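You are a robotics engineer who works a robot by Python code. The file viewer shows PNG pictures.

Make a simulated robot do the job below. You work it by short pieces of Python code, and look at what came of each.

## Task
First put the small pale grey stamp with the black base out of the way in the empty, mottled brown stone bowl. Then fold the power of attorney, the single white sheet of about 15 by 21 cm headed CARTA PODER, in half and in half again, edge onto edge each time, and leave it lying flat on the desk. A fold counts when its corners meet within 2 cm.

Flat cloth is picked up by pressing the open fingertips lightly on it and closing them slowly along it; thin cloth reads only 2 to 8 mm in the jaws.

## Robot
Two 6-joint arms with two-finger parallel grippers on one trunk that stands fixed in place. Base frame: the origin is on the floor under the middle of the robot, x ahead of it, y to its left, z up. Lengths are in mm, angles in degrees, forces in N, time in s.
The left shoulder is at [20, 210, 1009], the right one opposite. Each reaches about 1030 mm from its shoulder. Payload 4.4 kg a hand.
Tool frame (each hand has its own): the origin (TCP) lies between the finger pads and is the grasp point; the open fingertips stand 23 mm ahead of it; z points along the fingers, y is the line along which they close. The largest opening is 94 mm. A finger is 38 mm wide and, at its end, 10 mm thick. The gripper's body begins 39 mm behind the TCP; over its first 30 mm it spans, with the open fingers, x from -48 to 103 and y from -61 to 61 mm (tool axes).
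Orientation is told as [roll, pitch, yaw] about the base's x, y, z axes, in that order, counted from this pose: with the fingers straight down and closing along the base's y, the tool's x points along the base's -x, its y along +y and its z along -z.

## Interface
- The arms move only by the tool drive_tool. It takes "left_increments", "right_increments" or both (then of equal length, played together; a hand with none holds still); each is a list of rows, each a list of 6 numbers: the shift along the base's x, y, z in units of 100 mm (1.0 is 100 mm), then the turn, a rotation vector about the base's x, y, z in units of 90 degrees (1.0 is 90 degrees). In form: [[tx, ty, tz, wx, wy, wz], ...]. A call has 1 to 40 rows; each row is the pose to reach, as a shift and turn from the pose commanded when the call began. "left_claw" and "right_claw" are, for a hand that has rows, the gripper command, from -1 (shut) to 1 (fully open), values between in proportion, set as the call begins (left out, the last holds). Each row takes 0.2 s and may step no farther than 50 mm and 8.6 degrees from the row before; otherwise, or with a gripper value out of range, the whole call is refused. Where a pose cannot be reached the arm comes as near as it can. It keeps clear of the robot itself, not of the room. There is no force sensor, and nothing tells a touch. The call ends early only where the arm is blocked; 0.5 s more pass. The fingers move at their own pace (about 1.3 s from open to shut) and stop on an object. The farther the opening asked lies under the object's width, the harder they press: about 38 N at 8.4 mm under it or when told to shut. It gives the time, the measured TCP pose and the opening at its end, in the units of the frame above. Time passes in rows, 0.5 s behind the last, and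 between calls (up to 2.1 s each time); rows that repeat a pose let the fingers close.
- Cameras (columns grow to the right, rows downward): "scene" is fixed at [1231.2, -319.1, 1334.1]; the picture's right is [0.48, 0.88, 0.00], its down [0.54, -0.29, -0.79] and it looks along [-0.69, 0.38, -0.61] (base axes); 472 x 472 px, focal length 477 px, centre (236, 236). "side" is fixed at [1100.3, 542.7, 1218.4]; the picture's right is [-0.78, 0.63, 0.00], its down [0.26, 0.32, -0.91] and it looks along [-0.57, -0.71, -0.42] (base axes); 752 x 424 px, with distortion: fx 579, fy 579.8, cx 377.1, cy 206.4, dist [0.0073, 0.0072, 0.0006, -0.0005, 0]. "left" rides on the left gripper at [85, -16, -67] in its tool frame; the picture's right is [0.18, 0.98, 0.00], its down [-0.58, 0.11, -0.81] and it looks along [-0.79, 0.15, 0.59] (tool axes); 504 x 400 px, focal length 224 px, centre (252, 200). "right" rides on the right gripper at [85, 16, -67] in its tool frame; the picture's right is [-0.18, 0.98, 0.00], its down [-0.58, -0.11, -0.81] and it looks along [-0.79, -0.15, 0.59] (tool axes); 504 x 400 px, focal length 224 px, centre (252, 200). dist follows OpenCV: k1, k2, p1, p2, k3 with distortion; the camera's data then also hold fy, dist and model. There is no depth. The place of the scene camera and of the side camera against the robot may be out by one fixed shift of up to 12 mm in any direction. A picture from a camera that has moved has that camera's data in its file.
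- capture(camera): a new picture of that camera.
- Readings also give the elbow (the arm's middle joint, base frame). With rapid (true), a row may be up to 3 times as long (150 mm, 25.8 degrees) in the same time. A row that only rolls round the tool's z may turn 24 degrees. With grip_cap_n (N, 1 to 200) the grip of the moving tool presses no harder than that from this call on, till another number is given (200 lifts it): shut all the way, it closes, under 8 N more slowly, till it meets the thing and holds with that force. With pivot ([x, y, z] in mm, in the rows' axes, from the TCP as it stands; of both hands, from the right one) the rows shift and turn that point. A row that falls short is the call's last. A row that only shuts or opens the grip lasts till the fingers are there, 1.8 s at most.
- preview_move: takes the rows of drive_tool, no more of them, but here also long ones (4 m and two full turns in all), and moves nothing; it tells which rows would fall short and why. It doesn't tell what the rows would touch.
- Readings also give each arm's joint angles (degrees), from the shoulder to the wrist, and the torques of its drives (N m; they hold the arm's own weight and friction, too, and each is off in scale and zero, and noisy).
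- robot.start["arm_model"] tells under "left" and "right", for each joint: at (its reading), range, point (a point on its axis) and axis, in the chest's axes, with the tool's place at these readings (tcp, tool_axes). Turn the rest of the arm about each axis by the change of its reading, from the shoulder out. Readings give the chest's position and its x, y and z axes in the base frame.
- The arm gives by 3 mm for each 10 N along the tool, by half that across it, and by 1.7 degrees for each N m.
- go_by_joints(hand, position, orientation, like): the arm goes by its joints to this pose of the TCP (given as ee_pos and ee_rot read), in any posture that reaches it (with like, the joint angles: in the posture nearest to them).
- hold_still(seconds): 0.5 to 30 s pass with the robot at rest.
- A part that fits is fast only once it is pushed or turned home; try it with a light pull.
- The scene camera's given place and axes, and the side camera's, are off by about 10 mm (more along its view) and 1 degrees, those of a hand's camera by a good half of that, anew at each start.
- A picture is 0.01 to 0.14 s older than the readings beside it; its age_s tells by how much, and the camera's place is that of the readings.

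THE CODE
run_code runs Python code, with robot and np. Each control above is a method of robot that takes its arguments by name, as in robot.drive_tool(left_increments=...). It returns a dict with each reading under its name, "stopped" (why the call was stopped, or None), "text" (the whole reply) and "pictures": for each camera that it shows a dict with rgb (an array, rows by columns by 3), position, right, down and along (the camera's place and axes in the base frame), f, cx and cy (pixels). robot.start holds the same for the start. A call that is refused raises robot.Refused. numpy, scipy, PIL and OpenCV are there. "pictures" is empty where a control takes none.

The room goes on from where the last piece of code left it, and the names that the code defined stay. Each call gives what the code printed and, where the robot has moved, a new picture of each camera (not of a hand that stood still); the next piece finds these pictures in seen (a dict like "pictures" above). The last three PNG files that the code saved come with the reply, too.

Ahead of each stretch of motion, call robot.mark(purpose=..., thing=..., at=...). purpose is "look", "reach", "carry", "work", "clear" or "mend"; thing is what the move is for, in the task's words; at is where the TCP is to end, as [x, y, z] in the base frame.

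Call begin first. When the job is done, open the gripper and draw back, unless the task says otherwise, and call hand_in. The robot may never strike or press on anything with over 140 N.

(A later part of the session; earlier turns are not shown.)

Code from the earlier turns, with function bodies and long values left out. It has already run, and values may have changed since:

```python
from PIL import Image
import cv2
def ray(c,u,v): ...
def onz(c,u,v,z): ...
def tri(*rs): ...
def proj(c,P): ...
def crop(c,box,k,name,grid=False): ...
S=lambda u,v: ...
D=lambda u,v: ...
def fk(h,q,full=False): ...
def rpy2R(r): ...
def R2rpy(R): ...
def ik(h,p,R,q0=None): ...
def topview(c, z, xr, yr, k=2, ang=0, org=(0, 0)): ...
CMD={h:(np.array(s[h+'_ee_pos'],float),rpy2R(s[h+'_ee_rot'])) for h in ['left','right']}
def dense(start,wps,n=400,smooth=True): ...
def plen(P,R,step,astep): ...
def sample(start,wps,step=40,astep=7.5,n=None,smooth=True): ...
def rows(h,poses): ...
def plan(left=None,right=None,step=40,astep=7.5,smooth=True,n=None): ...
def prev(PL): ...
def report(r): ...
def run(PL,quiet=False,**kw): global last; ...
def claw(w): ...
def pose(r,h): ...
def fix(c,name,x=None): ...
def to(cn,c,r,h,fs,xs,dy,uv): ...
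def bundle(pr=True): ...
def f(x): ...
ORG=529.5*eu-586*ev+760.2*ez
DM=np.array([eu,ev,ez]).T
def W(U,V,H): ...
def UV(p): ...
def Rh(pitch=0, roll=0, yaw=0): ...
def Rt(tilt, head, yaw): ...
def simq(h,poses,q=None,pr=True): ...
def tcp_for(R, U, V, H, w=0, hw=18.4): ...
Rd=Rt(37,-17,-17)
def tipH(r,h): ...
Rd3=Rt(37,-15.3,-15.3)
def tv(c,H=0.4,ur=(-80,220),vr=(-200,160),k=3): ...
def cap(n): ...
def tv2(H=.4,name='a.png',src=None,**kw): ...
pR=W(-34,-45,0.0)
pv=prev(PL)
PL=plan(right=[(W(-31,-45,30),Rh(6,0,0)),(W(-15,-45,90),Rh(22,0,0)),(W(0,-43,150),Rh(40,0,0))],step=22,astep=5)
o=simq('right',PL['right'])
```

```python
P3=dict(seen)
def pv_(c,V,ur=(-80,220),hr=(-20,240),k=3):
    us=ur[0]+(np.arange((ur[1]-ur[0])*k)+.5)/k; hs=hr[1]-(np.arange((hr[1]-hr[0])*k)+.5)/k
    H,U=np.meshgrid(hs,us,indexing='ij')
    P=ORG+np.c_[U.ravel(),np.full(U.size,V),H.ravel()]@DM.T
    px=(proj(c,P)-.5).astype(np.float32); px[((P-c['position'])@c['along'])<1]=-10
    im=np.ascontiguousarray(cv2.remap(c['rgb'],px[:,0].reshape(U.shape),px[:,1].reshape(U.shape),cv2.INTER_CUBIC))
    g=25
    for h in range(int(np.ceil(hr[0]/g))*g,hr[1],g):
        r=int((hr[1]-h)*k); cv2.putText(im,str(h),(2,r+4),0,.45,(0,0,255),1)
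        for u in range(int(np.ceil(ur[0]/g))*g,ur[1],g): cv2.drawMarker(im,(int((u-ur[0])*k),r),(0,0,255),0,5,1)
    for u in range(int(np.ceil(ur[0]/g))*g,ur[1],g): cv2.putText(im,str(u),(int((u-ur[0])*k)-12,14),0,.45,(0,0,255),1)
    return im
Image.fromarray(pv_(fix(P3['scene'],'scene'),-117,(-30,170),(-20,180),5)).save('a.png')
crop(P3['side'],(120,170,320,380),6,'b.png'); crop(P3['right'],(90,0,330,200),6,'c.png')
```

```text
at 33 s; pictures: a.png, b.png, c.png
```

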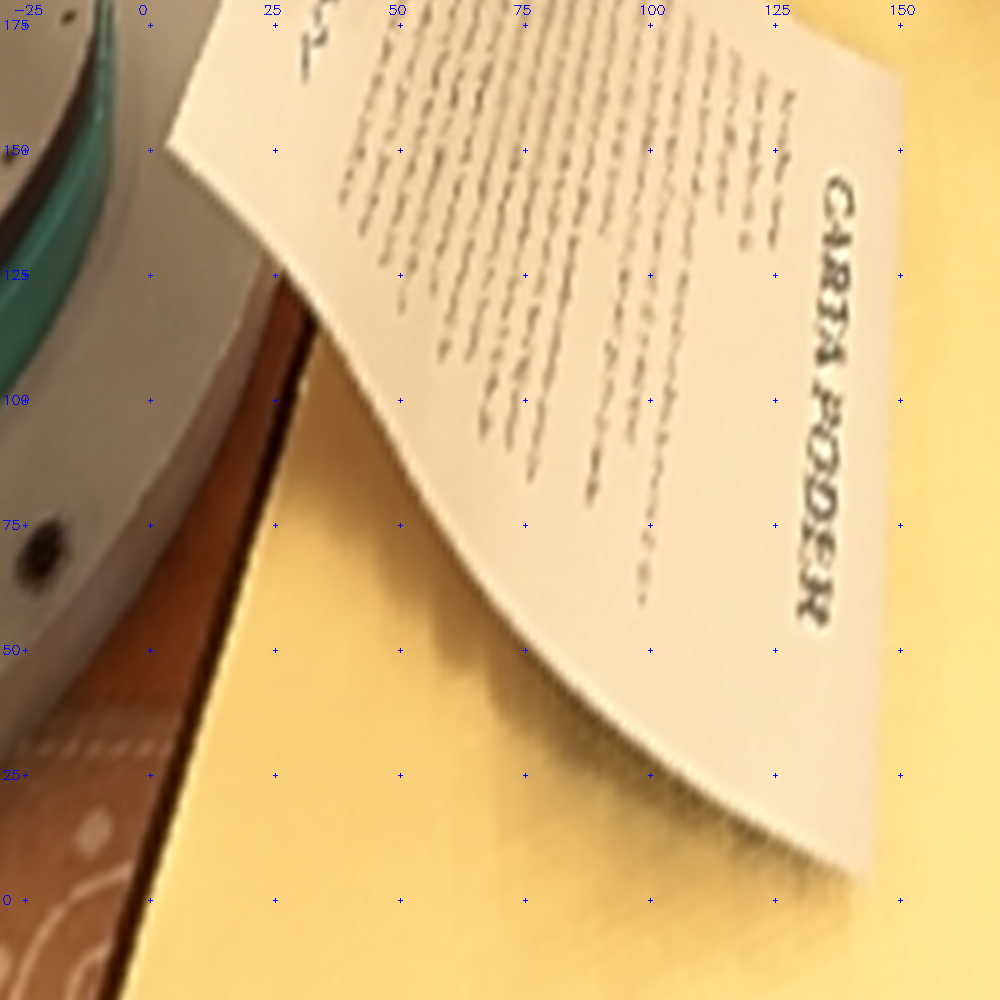

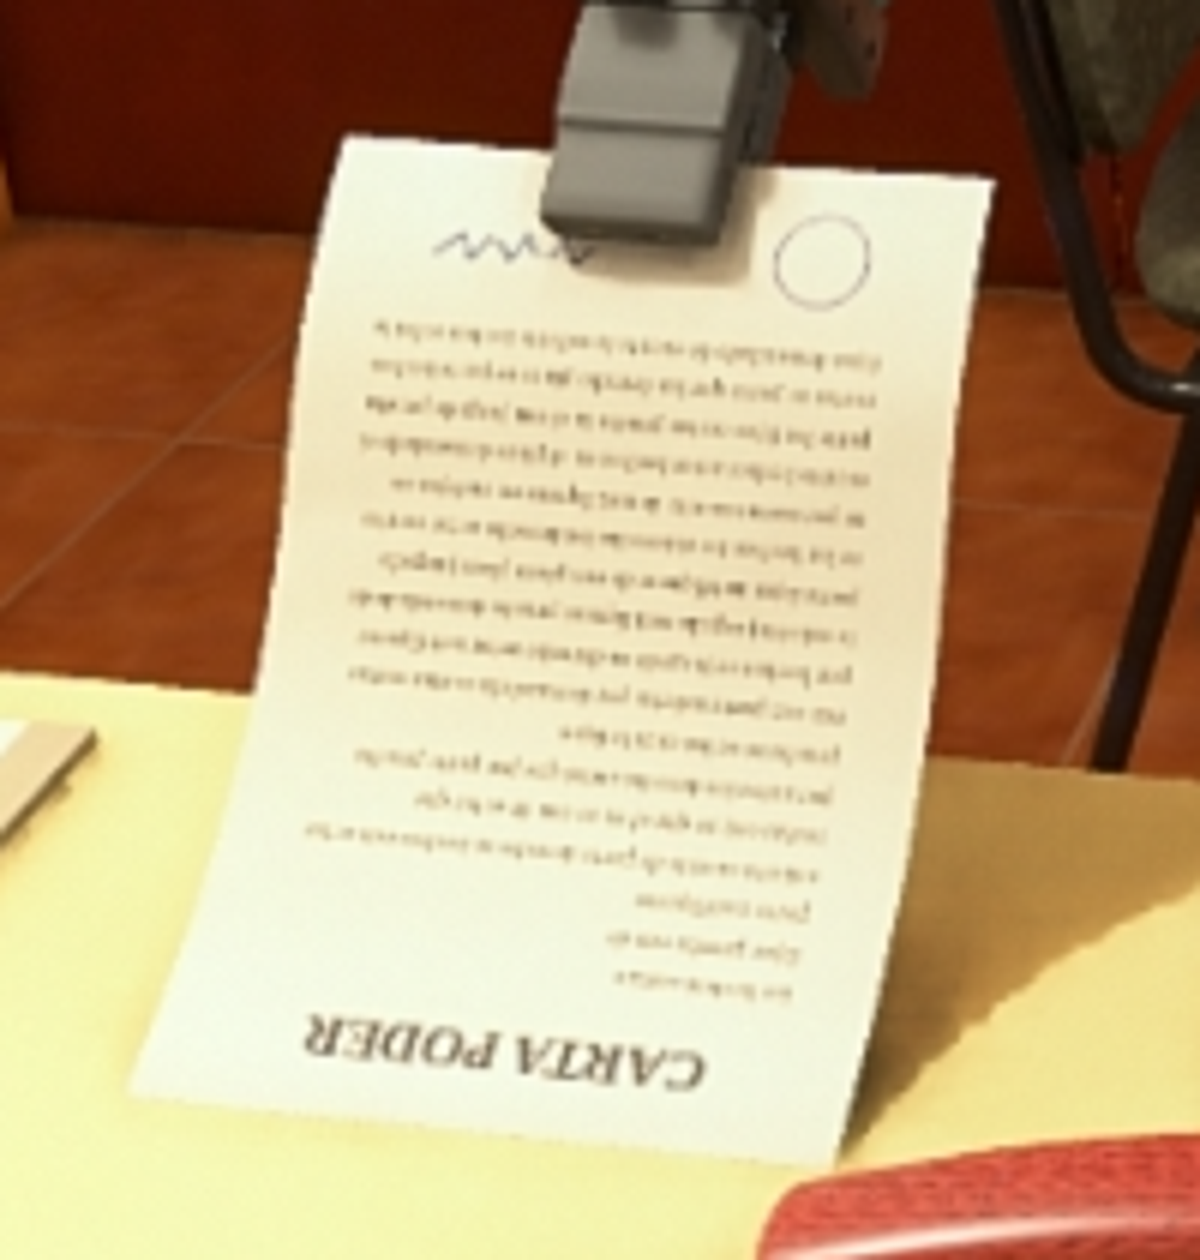

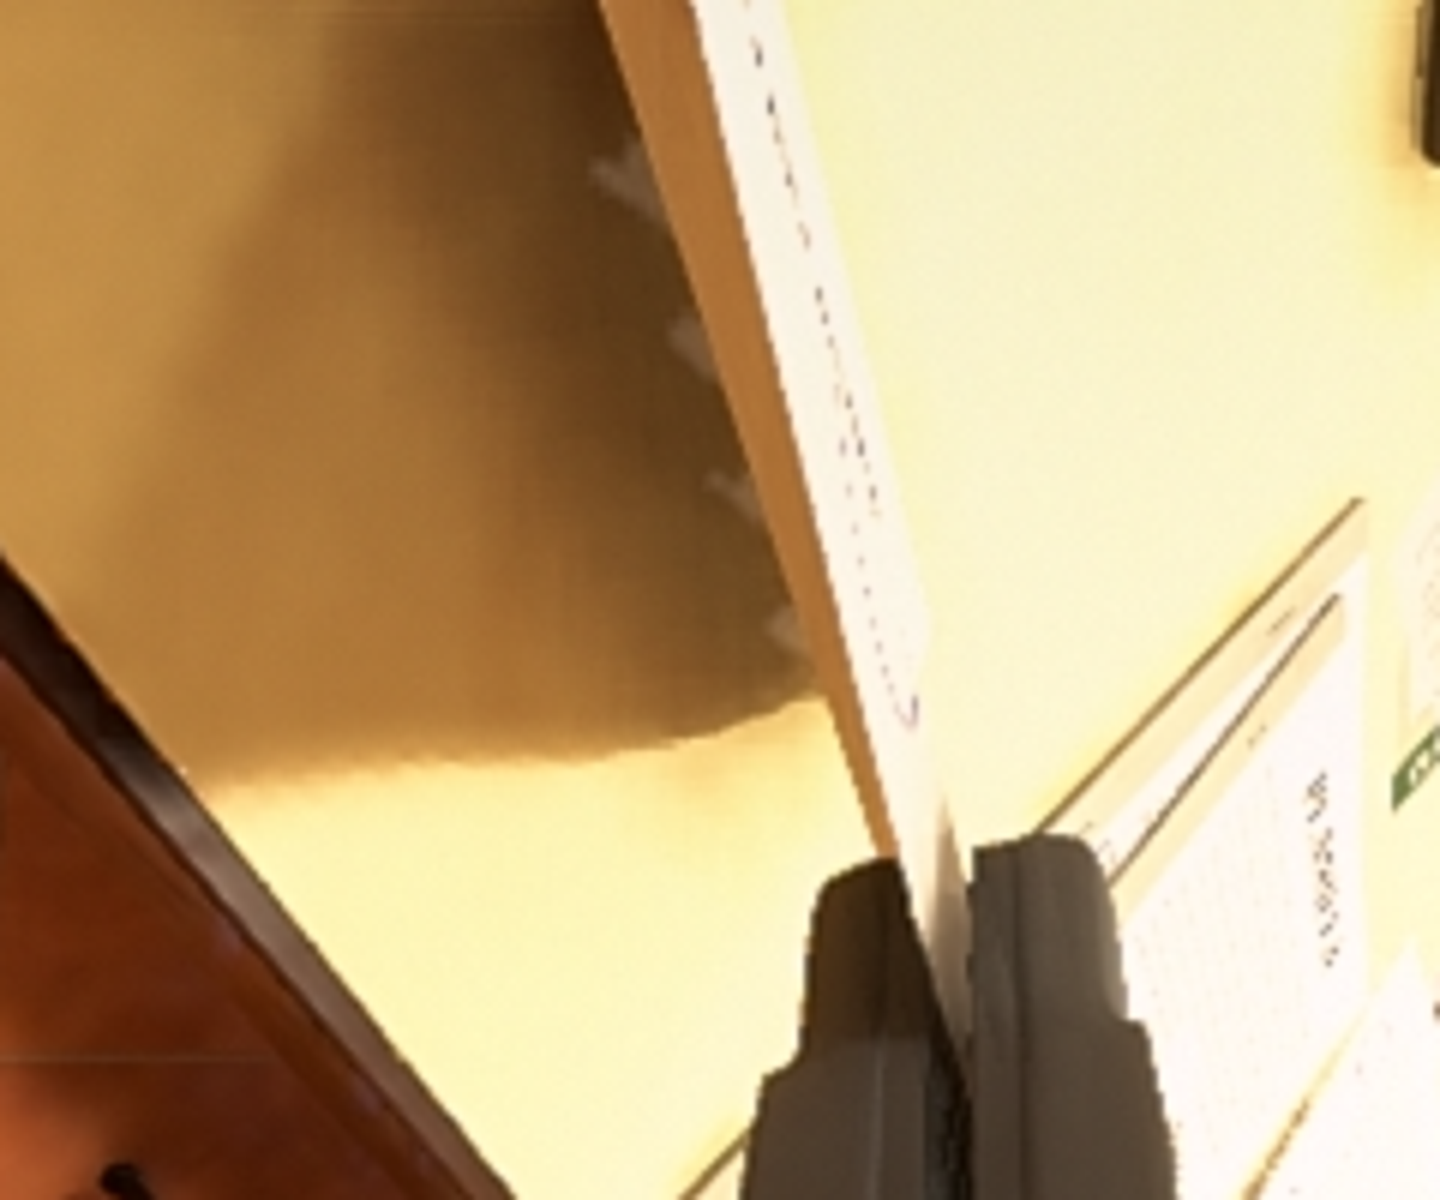

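```python
from scipy.optimize import minimize
class Rod:
    def __init__(s,Lg,mu,L=210,grip=20,N=19):
        s.B=Lg**3; s.mu=mu; s.N=N; s.l=(L-grip)/N; s.th=np.zeros(N); s.x=None; s.fn=np.zeros(N); s.kc=300.
    def pts(s,th,p): return p+s.l*np.cumsum(np.c_[np.cos(th),np.sin(th)],0)
    def step(s,U,H,pitch,press=None):
        a=-np.radians(pitch); p=np.array([U+23*np.cos(a),H+23*np.sin(a)]); s.p=p; s.a=a
        if s.x is None: s.x=s.pts(s.th,p)
        x0=s.x.copy(); m=np.full(s.N,s.l); m[-1]/=2; kb=np.full(s.N,s.B/s.l); kb[0]*=2
        def E(th):
            X=s.pts(th,p); d=np.diff(np.r_[a,th]); e=.5*(kb*d*d).sum()+(m*X[:,1]).sum()
            G=np.zeros_like(X); G[:,1]=m
            on=1/(1+np.exp(-np.clip((x0[:,0]+3)/1.,-30,30)))
            pen=np.minimum(X[:,1],0); e+=.5*s.kc*(on*pen**2).sum(); G[:,1]+=s.kc*pen*on
            dx=X[:,0]-x0[:,0]; r=np.sqrt(dx*dx+.03**2); e+=(s.mu*s.fn*r).sum(); G[:,0]+=s.mu*s.fn*dx/r
            Gs=np.cumsum(G[::-1],0)[::-1]; g=s.l*(-Gs[:,0]*np.sin(th)+Gs[:,1]*np.cos(th))
            g+=kb*d; g[:-1]-=(kb*d)[1:]
            s._fn=-s.kc*pen*on
            return e/1e3,g/1e3
        for it in range(3):
            r=minimize(E,s.th,jac=True,method='BFGS',options=dict(gtol=1e-4,maxiter=200)); s.th=r.x; E(s.th); s.fn=.5*s.fn+.5*s._fn if it else s._fn
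        s.x=s.pts(s.th,p); return s.x
    def curve(s): return np.vstack([s.p-20*np.array([np.cos(s.a),np.sin(s.a)]),s.p,s.x])
    def path(s,wps,ds=4):
        out=[]
        for a,b in zip(wps[:-1],wps[1:]):
            a=np.array(a,float);b=np.array(b,float); n=int(max(np.linalg.norm((b-a)[:2]),abs(b[2]-a[2])*2)/ds)+1
            for t in np.linspace(0,1,n+1)[1:]: s.step(*(a+(b-a)*t))
            out.append(s.curve())
        return out
def draw(curves,name,extra=None,k=4,ur=(-80,200),hr=(-40,240)):
    im=np.full(((hr[1]-hr[0])*k,(ur[1]-ur[0])*k,3),255,np.uint8); T=lambda p:(int((p[0]-ur[0])*k),int((hr[1]-p[1])*k))
    for u in range(-50,201,50): cv2.line(im,T((u,hr[0])),T((u,hr[1])),(225,225,225)); cv2.putText(im,str(u),T((u,-30)),0,.5,(0,0,0))
    for h in range(0,241,50): cv2.line(im,T((ur[0],h)),T((ur[1],h)),(225,225,225)); cv2.putText(im,str(h),T((ur[0],h)),0,.5,(0,0,0))
    cv2.line(im,T((-3,0)),T((200,0)),(0,0,0),2)
    cols=[(255,0,0),(0,160,0),(0,0,255),(200,120,0),(160,0,160),(0,160,160),(90,90,90)]
    for i,c in enumerate(curves): cv2.polylines(im,[np.array([T(p) for p in c])],False,cols[i%7],2)
    if extra is not None:
        for p in extra: cv2.circle(im,T(p),4,(0,0,0),-1)
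    Image.fromarray(im).save(name)
obs=np.array([(3,150),(26,126),(50,90),(62,70),(75,52),(100,30),(125,13),(143,3)])
import time; t0=time.time(); cs=[]
for Lg,mu in [(35,.3),(45,.3),(55,.3),(70,.3),(45,.6)]:
    r=Rod(Lg,mu); cs.append(r.path([(-34,0,0),(-31,30,6),(-15,90,22),(0,149,40)],8)[-1])
draw(cs,'a.png',obs); print(time.time()-t0)
```

```text
3.6235814094543457
at 33 s; pictures: a.png
```

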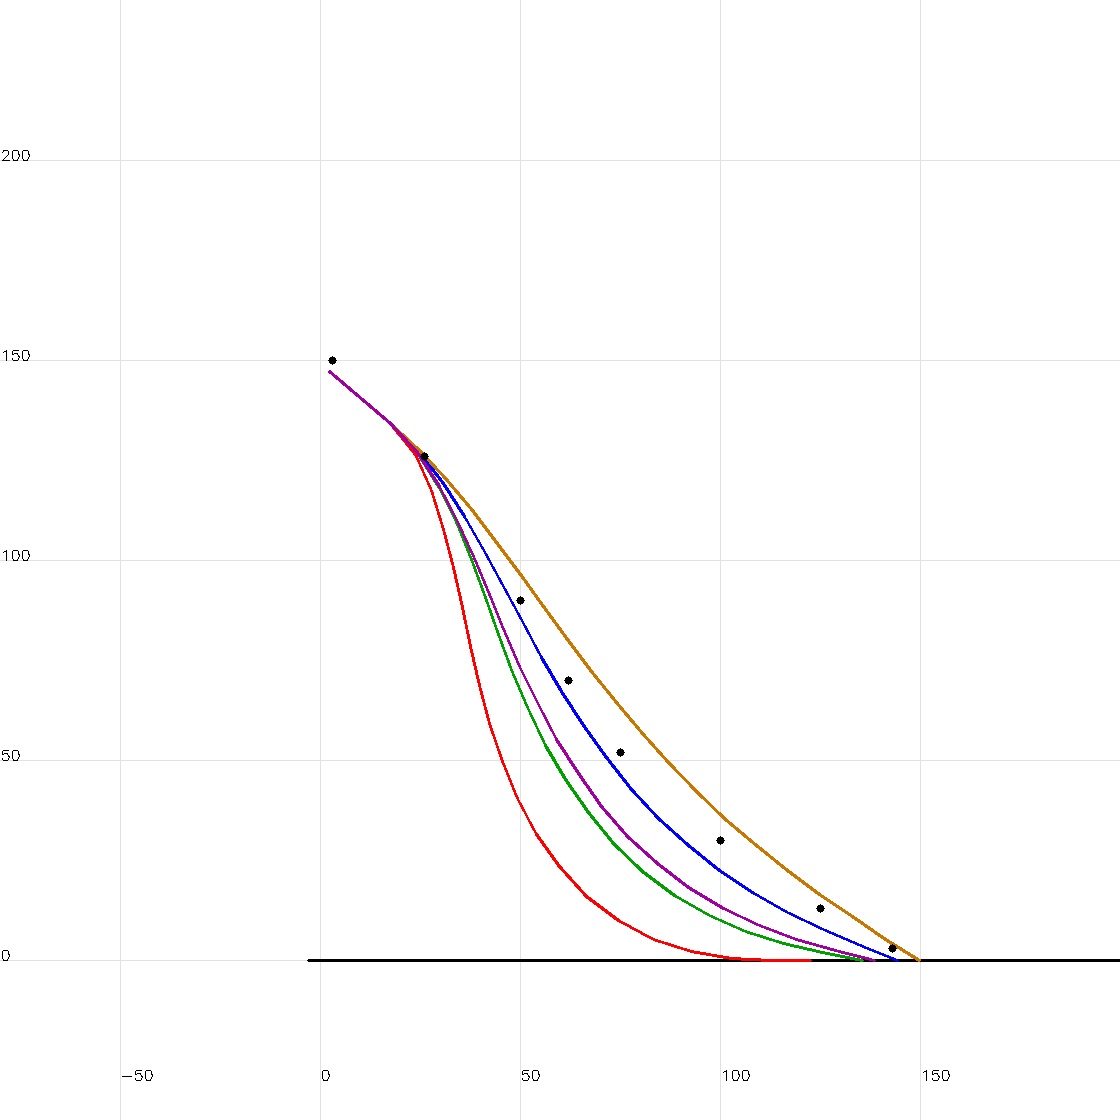

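```python
import copy
base=[(-34,0,0),(-31,30,6),(-15,90,22),(0,149,40)]
wp=[(0,149,40),(20,200,62),(55,218,75),(75,200,68),(88,175,55),(85,140,38),(65,100,20),(45,60,8),(35,35,3),(30,16,0)]
for mu,nm in [(.2,'a.png'),(.45,'b.png')]:
    r=Rod(59,mu); r.path(base,8); cs=r.path(wp,4); draw(cs,nm)
    print(mu,[(round(c[0,0]),round(c[-1,0])) for c in cs])
```

```text
0.2 [(21, 91), (56, 72), (76, 80), (90, 59), (87, 47), (68, 29), (48, 26), (38, 26), (33, 26)]
0.45 [(21, 91), (56, 72), (76, 80), (90, 80), (87, 79), (68, 79), (48, 79), (38, 79), (33, 79)]
at 33 s; pictures: a.png, b.png
```

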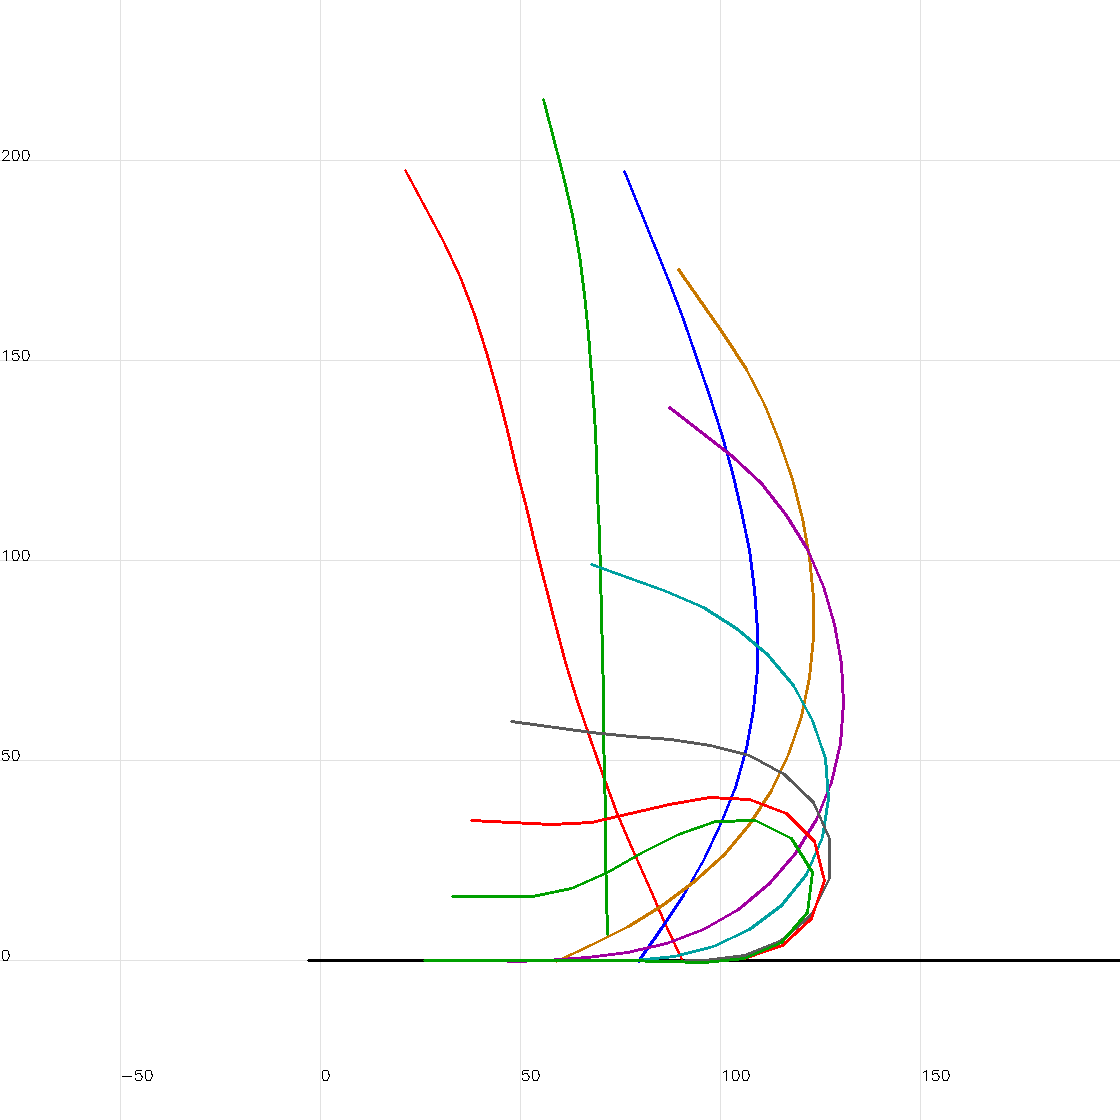

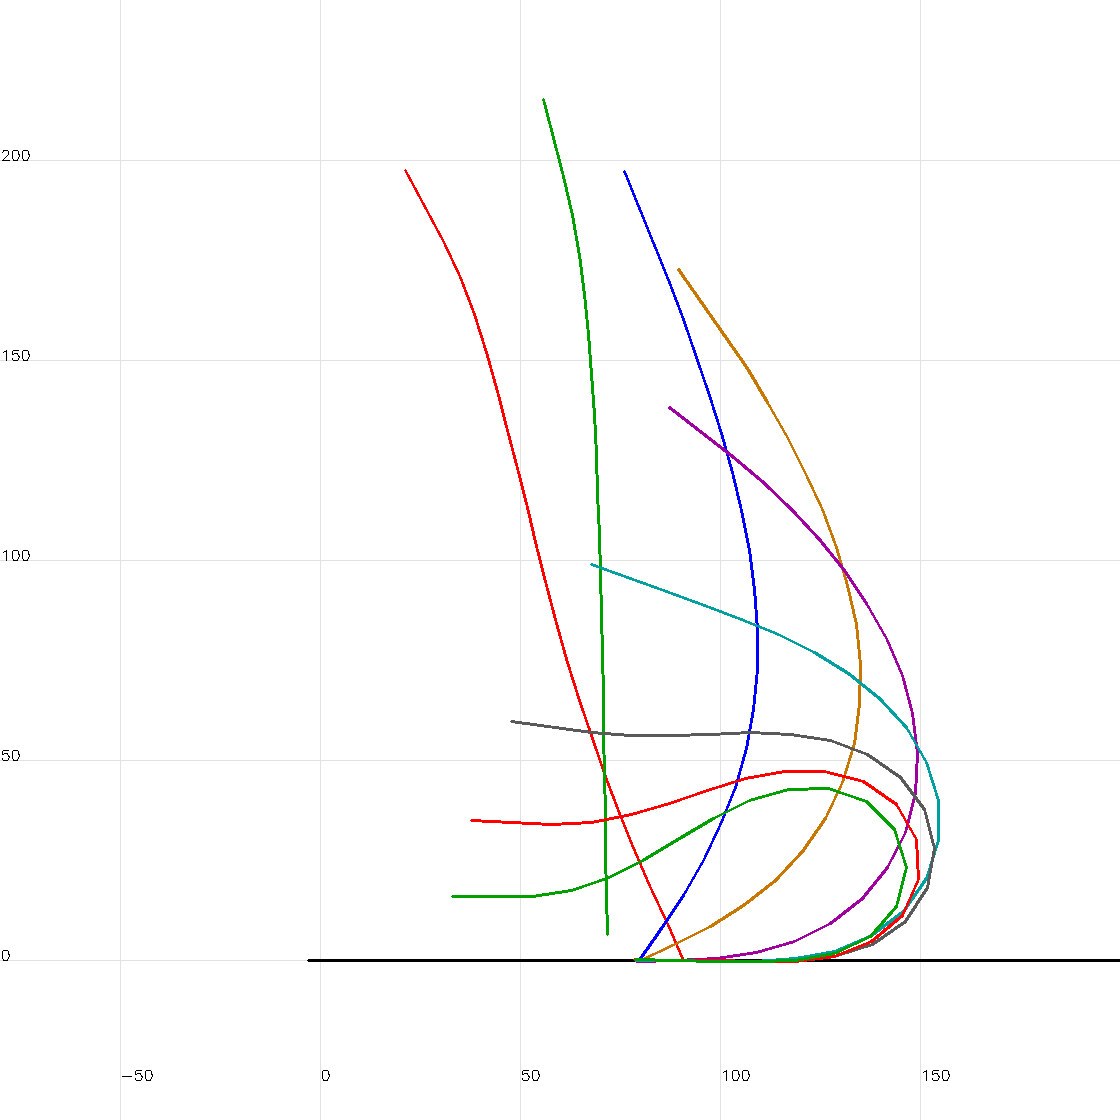

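```python
wpA=[(0,149,40),(-5,192,58),(-3,216,73)]
wpB=[(-3,216,73),(18,200,68),(45,176,58),(58,142,42),(55,104,27),(40,68,16),(26,42,9)]
for mu,nm in [(.2,'a.png'),(.45,'b.png')]:
    r=Rod(59,mu); r.path(base,8); cs=r.path(wpA,4)+r.path(wpB+[(17,18,3)],4); draw(cs,nm)
    print(mu,[(round(c[0,0]),round(c[-1,0])) for c in cs])
PLA=plan(right=[(W(-5,-25,192),Rh(58)),(W(-3,0,216),Rh(73))],step=20,astep=5)
o=simq('right',PLA['right'])
o=simq('right',sample(PLA['right'][-1],[(W(u,0,h),Rh(p)) for u,h,p in wpB[1:]],step=16,astep=4),q=o[-1,:7])
pv=prev(PLA)
```

```text
0.2 [(-3, 84), (-2, 16), (19, 23), (47, 10), (60, 9), (58, 7), (43, 0), (29, -1), (20, 0)]
0.45 [(-3, 84), (-2, 16), (19, 24), (47, 23), (60, 23), (58, 23), (43, 23), (29, 23), (20, 23)]
[[ -5.9  53.2  74.8  34.   18.9  18.6   0. ]
 [ -7.4  52.3  76.   23.   19.5  30.1   0. ]
 [ -9.   51.5  77.2  10.4  21.6  43.2   0. ]
 [-10.4  50.9  77.6   1.1  25.2  53.    0. ]
 [-11.6  50.6  77.2  -5.5  29.7  59.9   0. ]
 [-12.8  50.7  76.1 -10.   34.9  64.9   0. ]
 [-14.1  51.1  74.5 -13.2  40.4  68.5   0. ]
 [-15.1  51.6  73.1 -15.   44.8  70.6   0. ]
 [-15.5  51.8  72.4 -15.8  46.8  71.4   0. ]]
[[-15.5  52.3  72.2 -15.4  45.7  71.1   0. ]
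 [-15.4  53.1  71.7 -14.5  43.3  70.5   0. ]
 [-15.1  54.1  71.4 -12.8  39.5  69.1   0. ]
 [-14.9  55.2  71.1 -10.6  35.1  67.2   0. ]
 [-14.5  55.9  71.3  -7.7  30.7  64.5   0. ]
 [-14.   56.3  72.   -3.7  26.1  60.6   0. ]
 [-13.4  56.8  72.3   1.9  22.1  54.9   0. ]
 [-12.7  57.3  72.1   9.9  18.9  46.8   0. ]
 [-11.7  57.9  71.4  21.1  16.6  35.4   0. ]
 [-10.3  58.5  70.5  35.5  15.6  20.4   0. ]
 [ -8.3  59.2  69.6  51.6  16.    3.4   0. ]
 [ -6.   60.1  69.3  67.9  17.6 -14.    0. ]
 [ -3.7  61.1  69.6  82.6  20.5 -29.8   0. ]
 [ -1.5  62.4  70.5  94.5  24.4 -43.    0. ]
 [  0.6  63.6  71.9 103.5  29.2 -53.5   0. ]
 [  2.6  65.1  73.2 109.7  34.5 -61.1   0. ]
 [  4.2  66.7  74.  113.7  39.8 -66.5   0. ]
 [  5.4  68.   74.5 115.7  43.7 -69.5   0. ]
 [  5.9  68.5  74.6 116.4  45.4 -70.6   0. ]]
every row is in reach
at 33 s; pictures: scene, side, a.png, b.png
```

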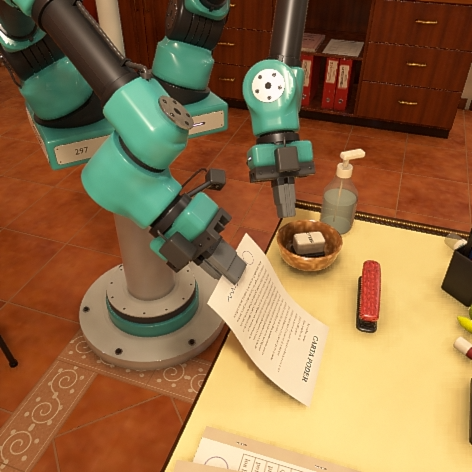

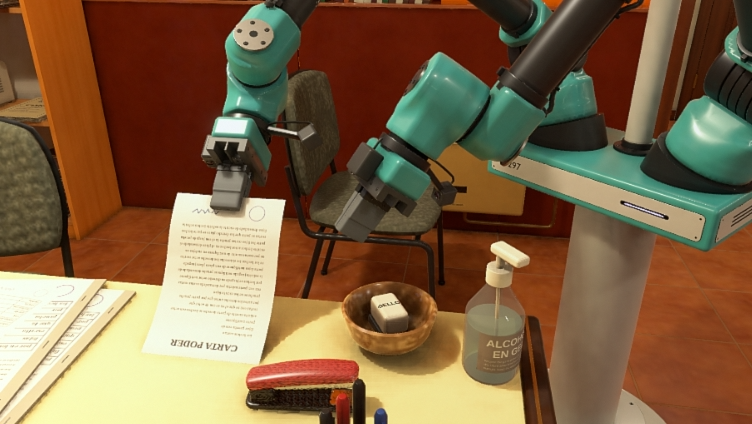

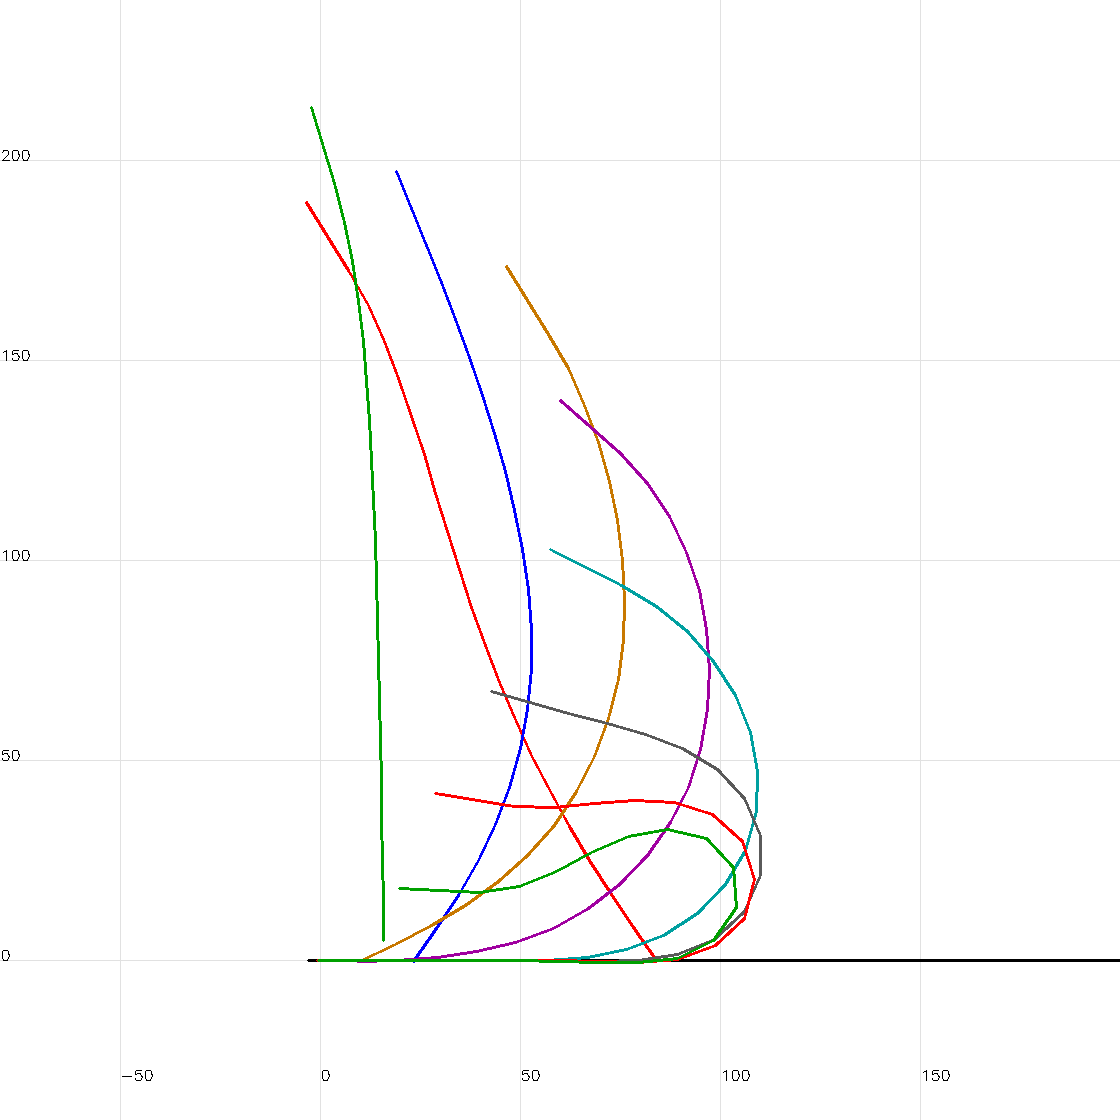

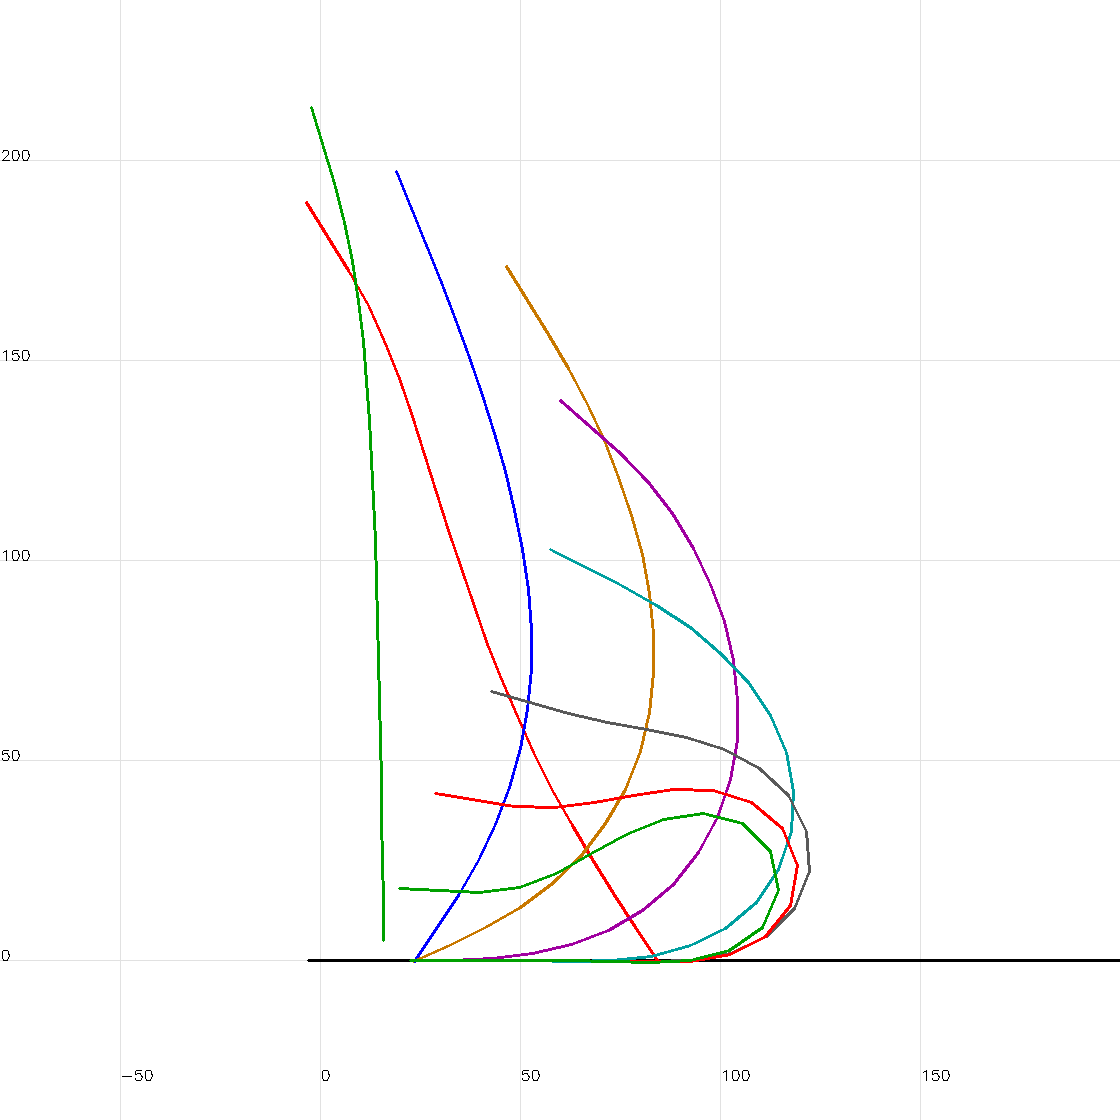

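```python
PLA=plan(right=[(W(-5,-30,192),Rh(58)),(W(-3,0,217),Rh(73))],step=16,astep=4)
r14=run(PLA)
```

```text
left [721.8  40.6 906.2] rot [  0.1 -37.1 -17. ] err [-0.4  0.8  1.6] [ 0.  -0.1  0.1] w 0.0 
   q [-9.3, 47.7, 0.0, 107.6, -129.1, 14.9, 112.4] tau [-12.19, -29.65, -0.03, -7.39, -0.2, 0.01, 0.07]
right [783.4 -84.9 977.9] rot [ 17.1  -0.1 -48.1] err [0.3 1.  0.7] [-0.  -0.1  0.1] w 1.5 
   q [-15.6, 51.8, 0.0, 72.3, -15.8, 46.8, 71.3] tau [-10.94, -27.51, -0.23, -7.88, -1.12, -0.25, 0.1]
stopped None t 35.5
at 36 s; pictures: scene, right, side
```

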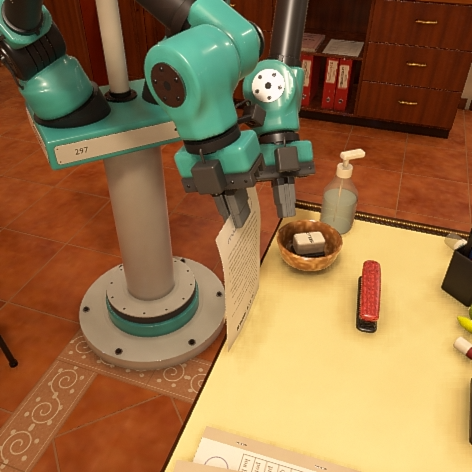

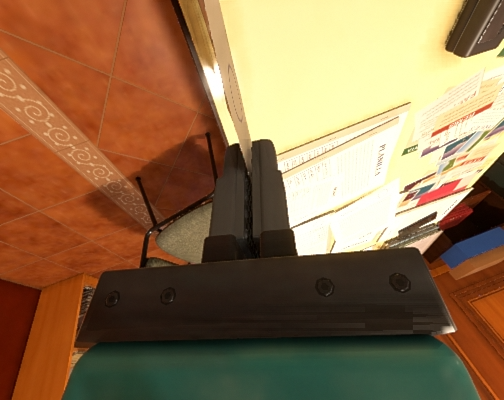

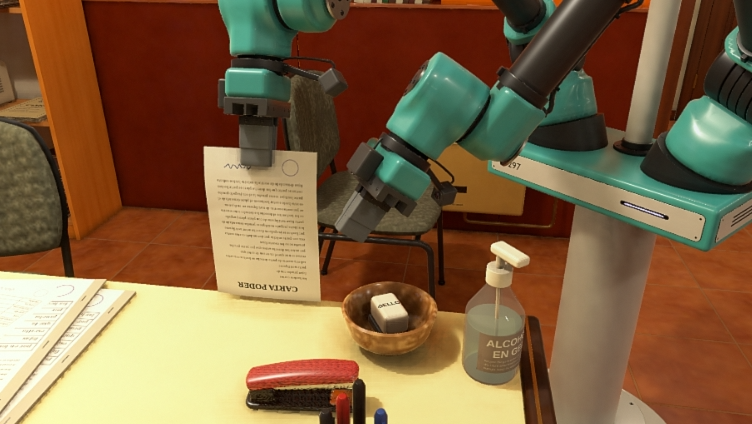

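```python
P4=dict(seen)
c1=cap('scene'); c2=cap('side')
Image.fromarray(np.hstack([pv_(fix(P4['scene'],'scene'),-74,(-40,100),(-20,240),4),pv_(c1,-74,(-40,100),(-20,240),4)])).save('a.png')
crop(c2,(180,130,350,320),6,'b.png')
```

```text
at 36 s; pictures: a.png, b.png
```

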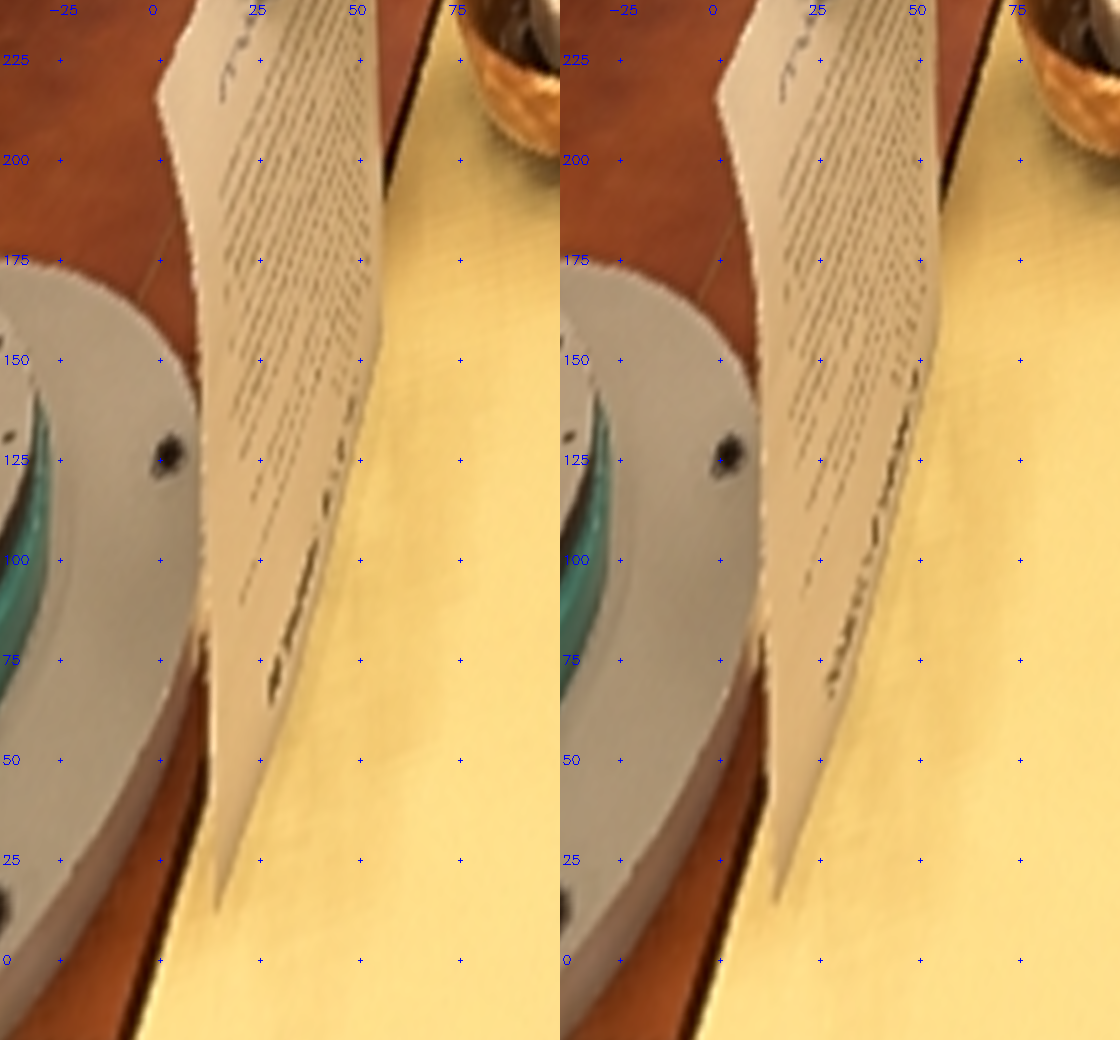

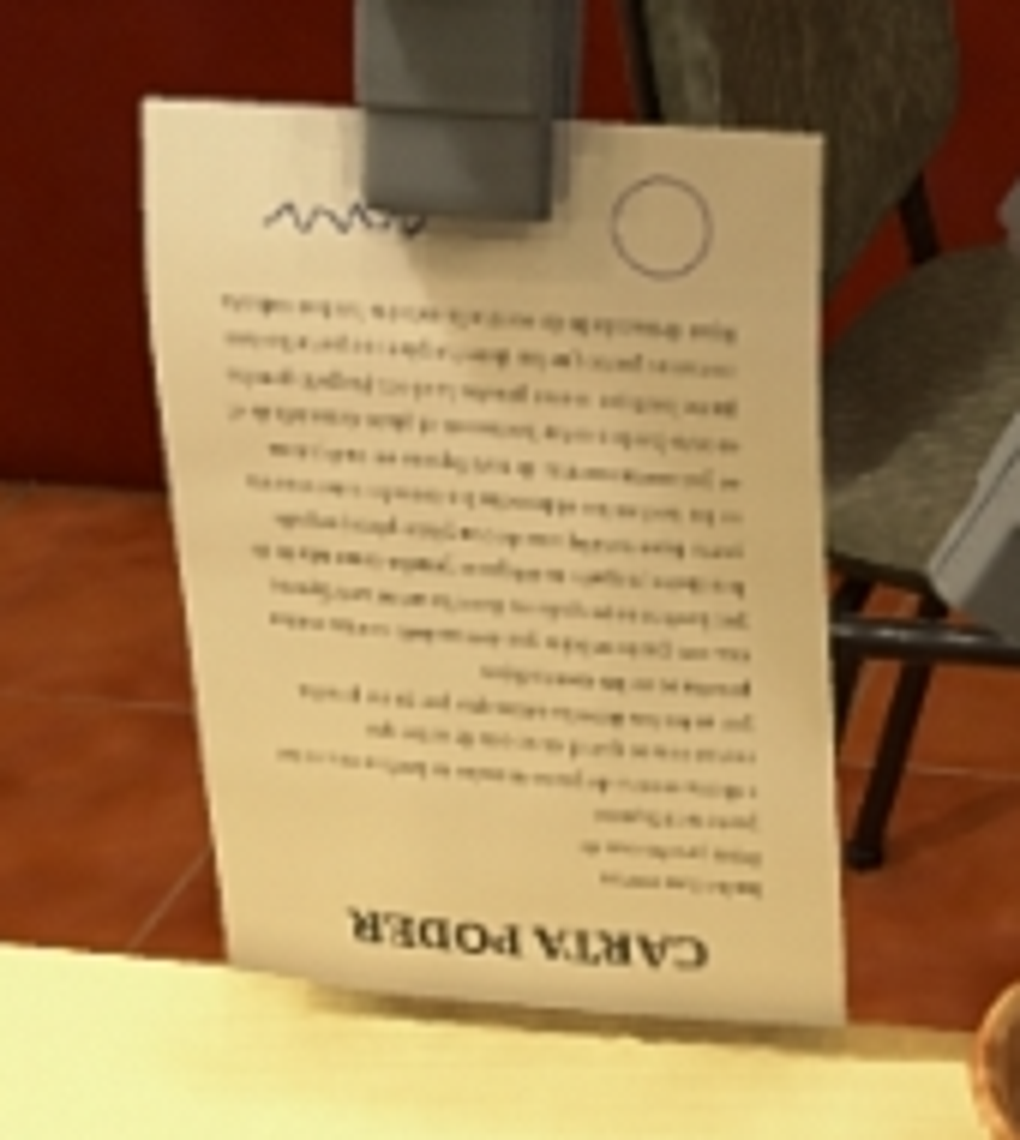

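```python
robot.mark(purpose='work',thing='first fold of the sheet',at=[float(x) for x in W(18,0,18)])
wpB=[(6,206,71),(20,195,67),(44,174,58),(57,142,42),(54,104,27),(42,72,17)]
PL=plan(right=[(W(u,0,h),Rh(p)) for u,h,p in wpB],step=14,astep=4)
print(len(PL['right']))
r15=run(PL)
```

```text
18
left [721.8  40.6 906.2] rot [  0.1 -37.1 -17. ] err [-0.4  0.8  1.6] [ 0.  -0.1  0.1] w 0.0 
   q [-9.3, 47.7, 0.0, 107.6, -129.1, 14.9, 112.4] tau [-12.57, -29.23, 0.32, -6.75, 0.0, -0.01, 0.01]
right [817.1 -56.5 833.2] rot [ 72.7   0.1 -48.1] err [ 0.5 -0.6  1. ] [-0.1  0.3  0.1] w 1.5 
   q [2.3, 64.9, 0.0, 72.7, 108.4, 33.7, -59.6] tau [-12.33, -30.67, 0.11, -5.74, 1.03, 0.69, 0.01]
stopped None t 40.0
at 40 s; pictures: scene, right, side
```

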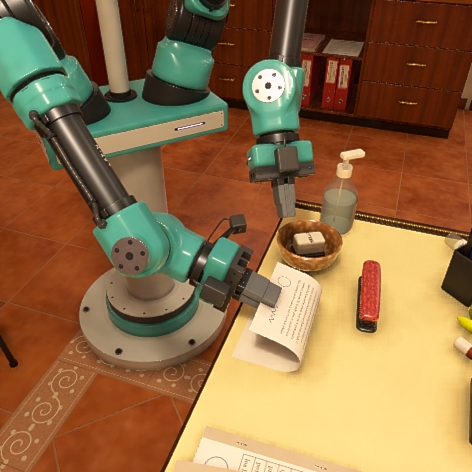

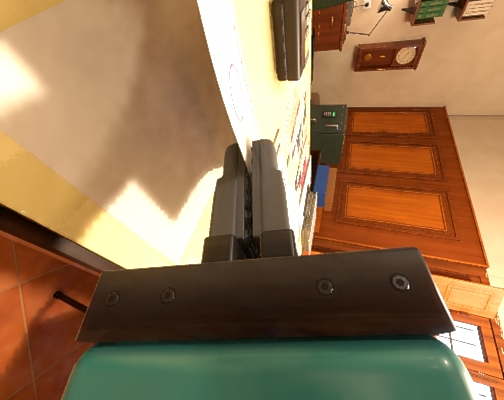

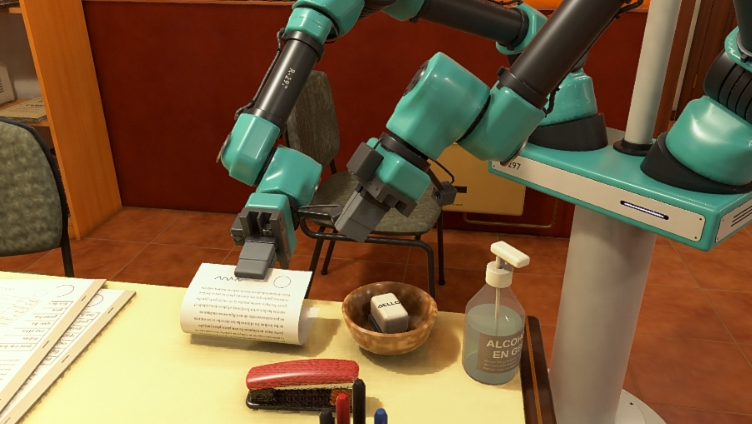

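```python
P5=dict(seen)
Image.fromarray(np.hstack([tv(fix(P5['scene'],'scene'),.4,(-30,150),(-110,110),3),tv(fix(P5['side'],'side'),.4,(-30,150),(-110,110),3)])).save('a.png')
Image.fromarray(tv(fix(P5['right'],'right'),.4,(-30,150),(-110,110),4)).save('b.png')
Image.fromarray(pv_(fix(P5['scene'],'scene'),-74,(-20,160),(-20,120),5)).save('c.png')
```

```text
at 40 s; pictures: a.png, b.png, c.png
```

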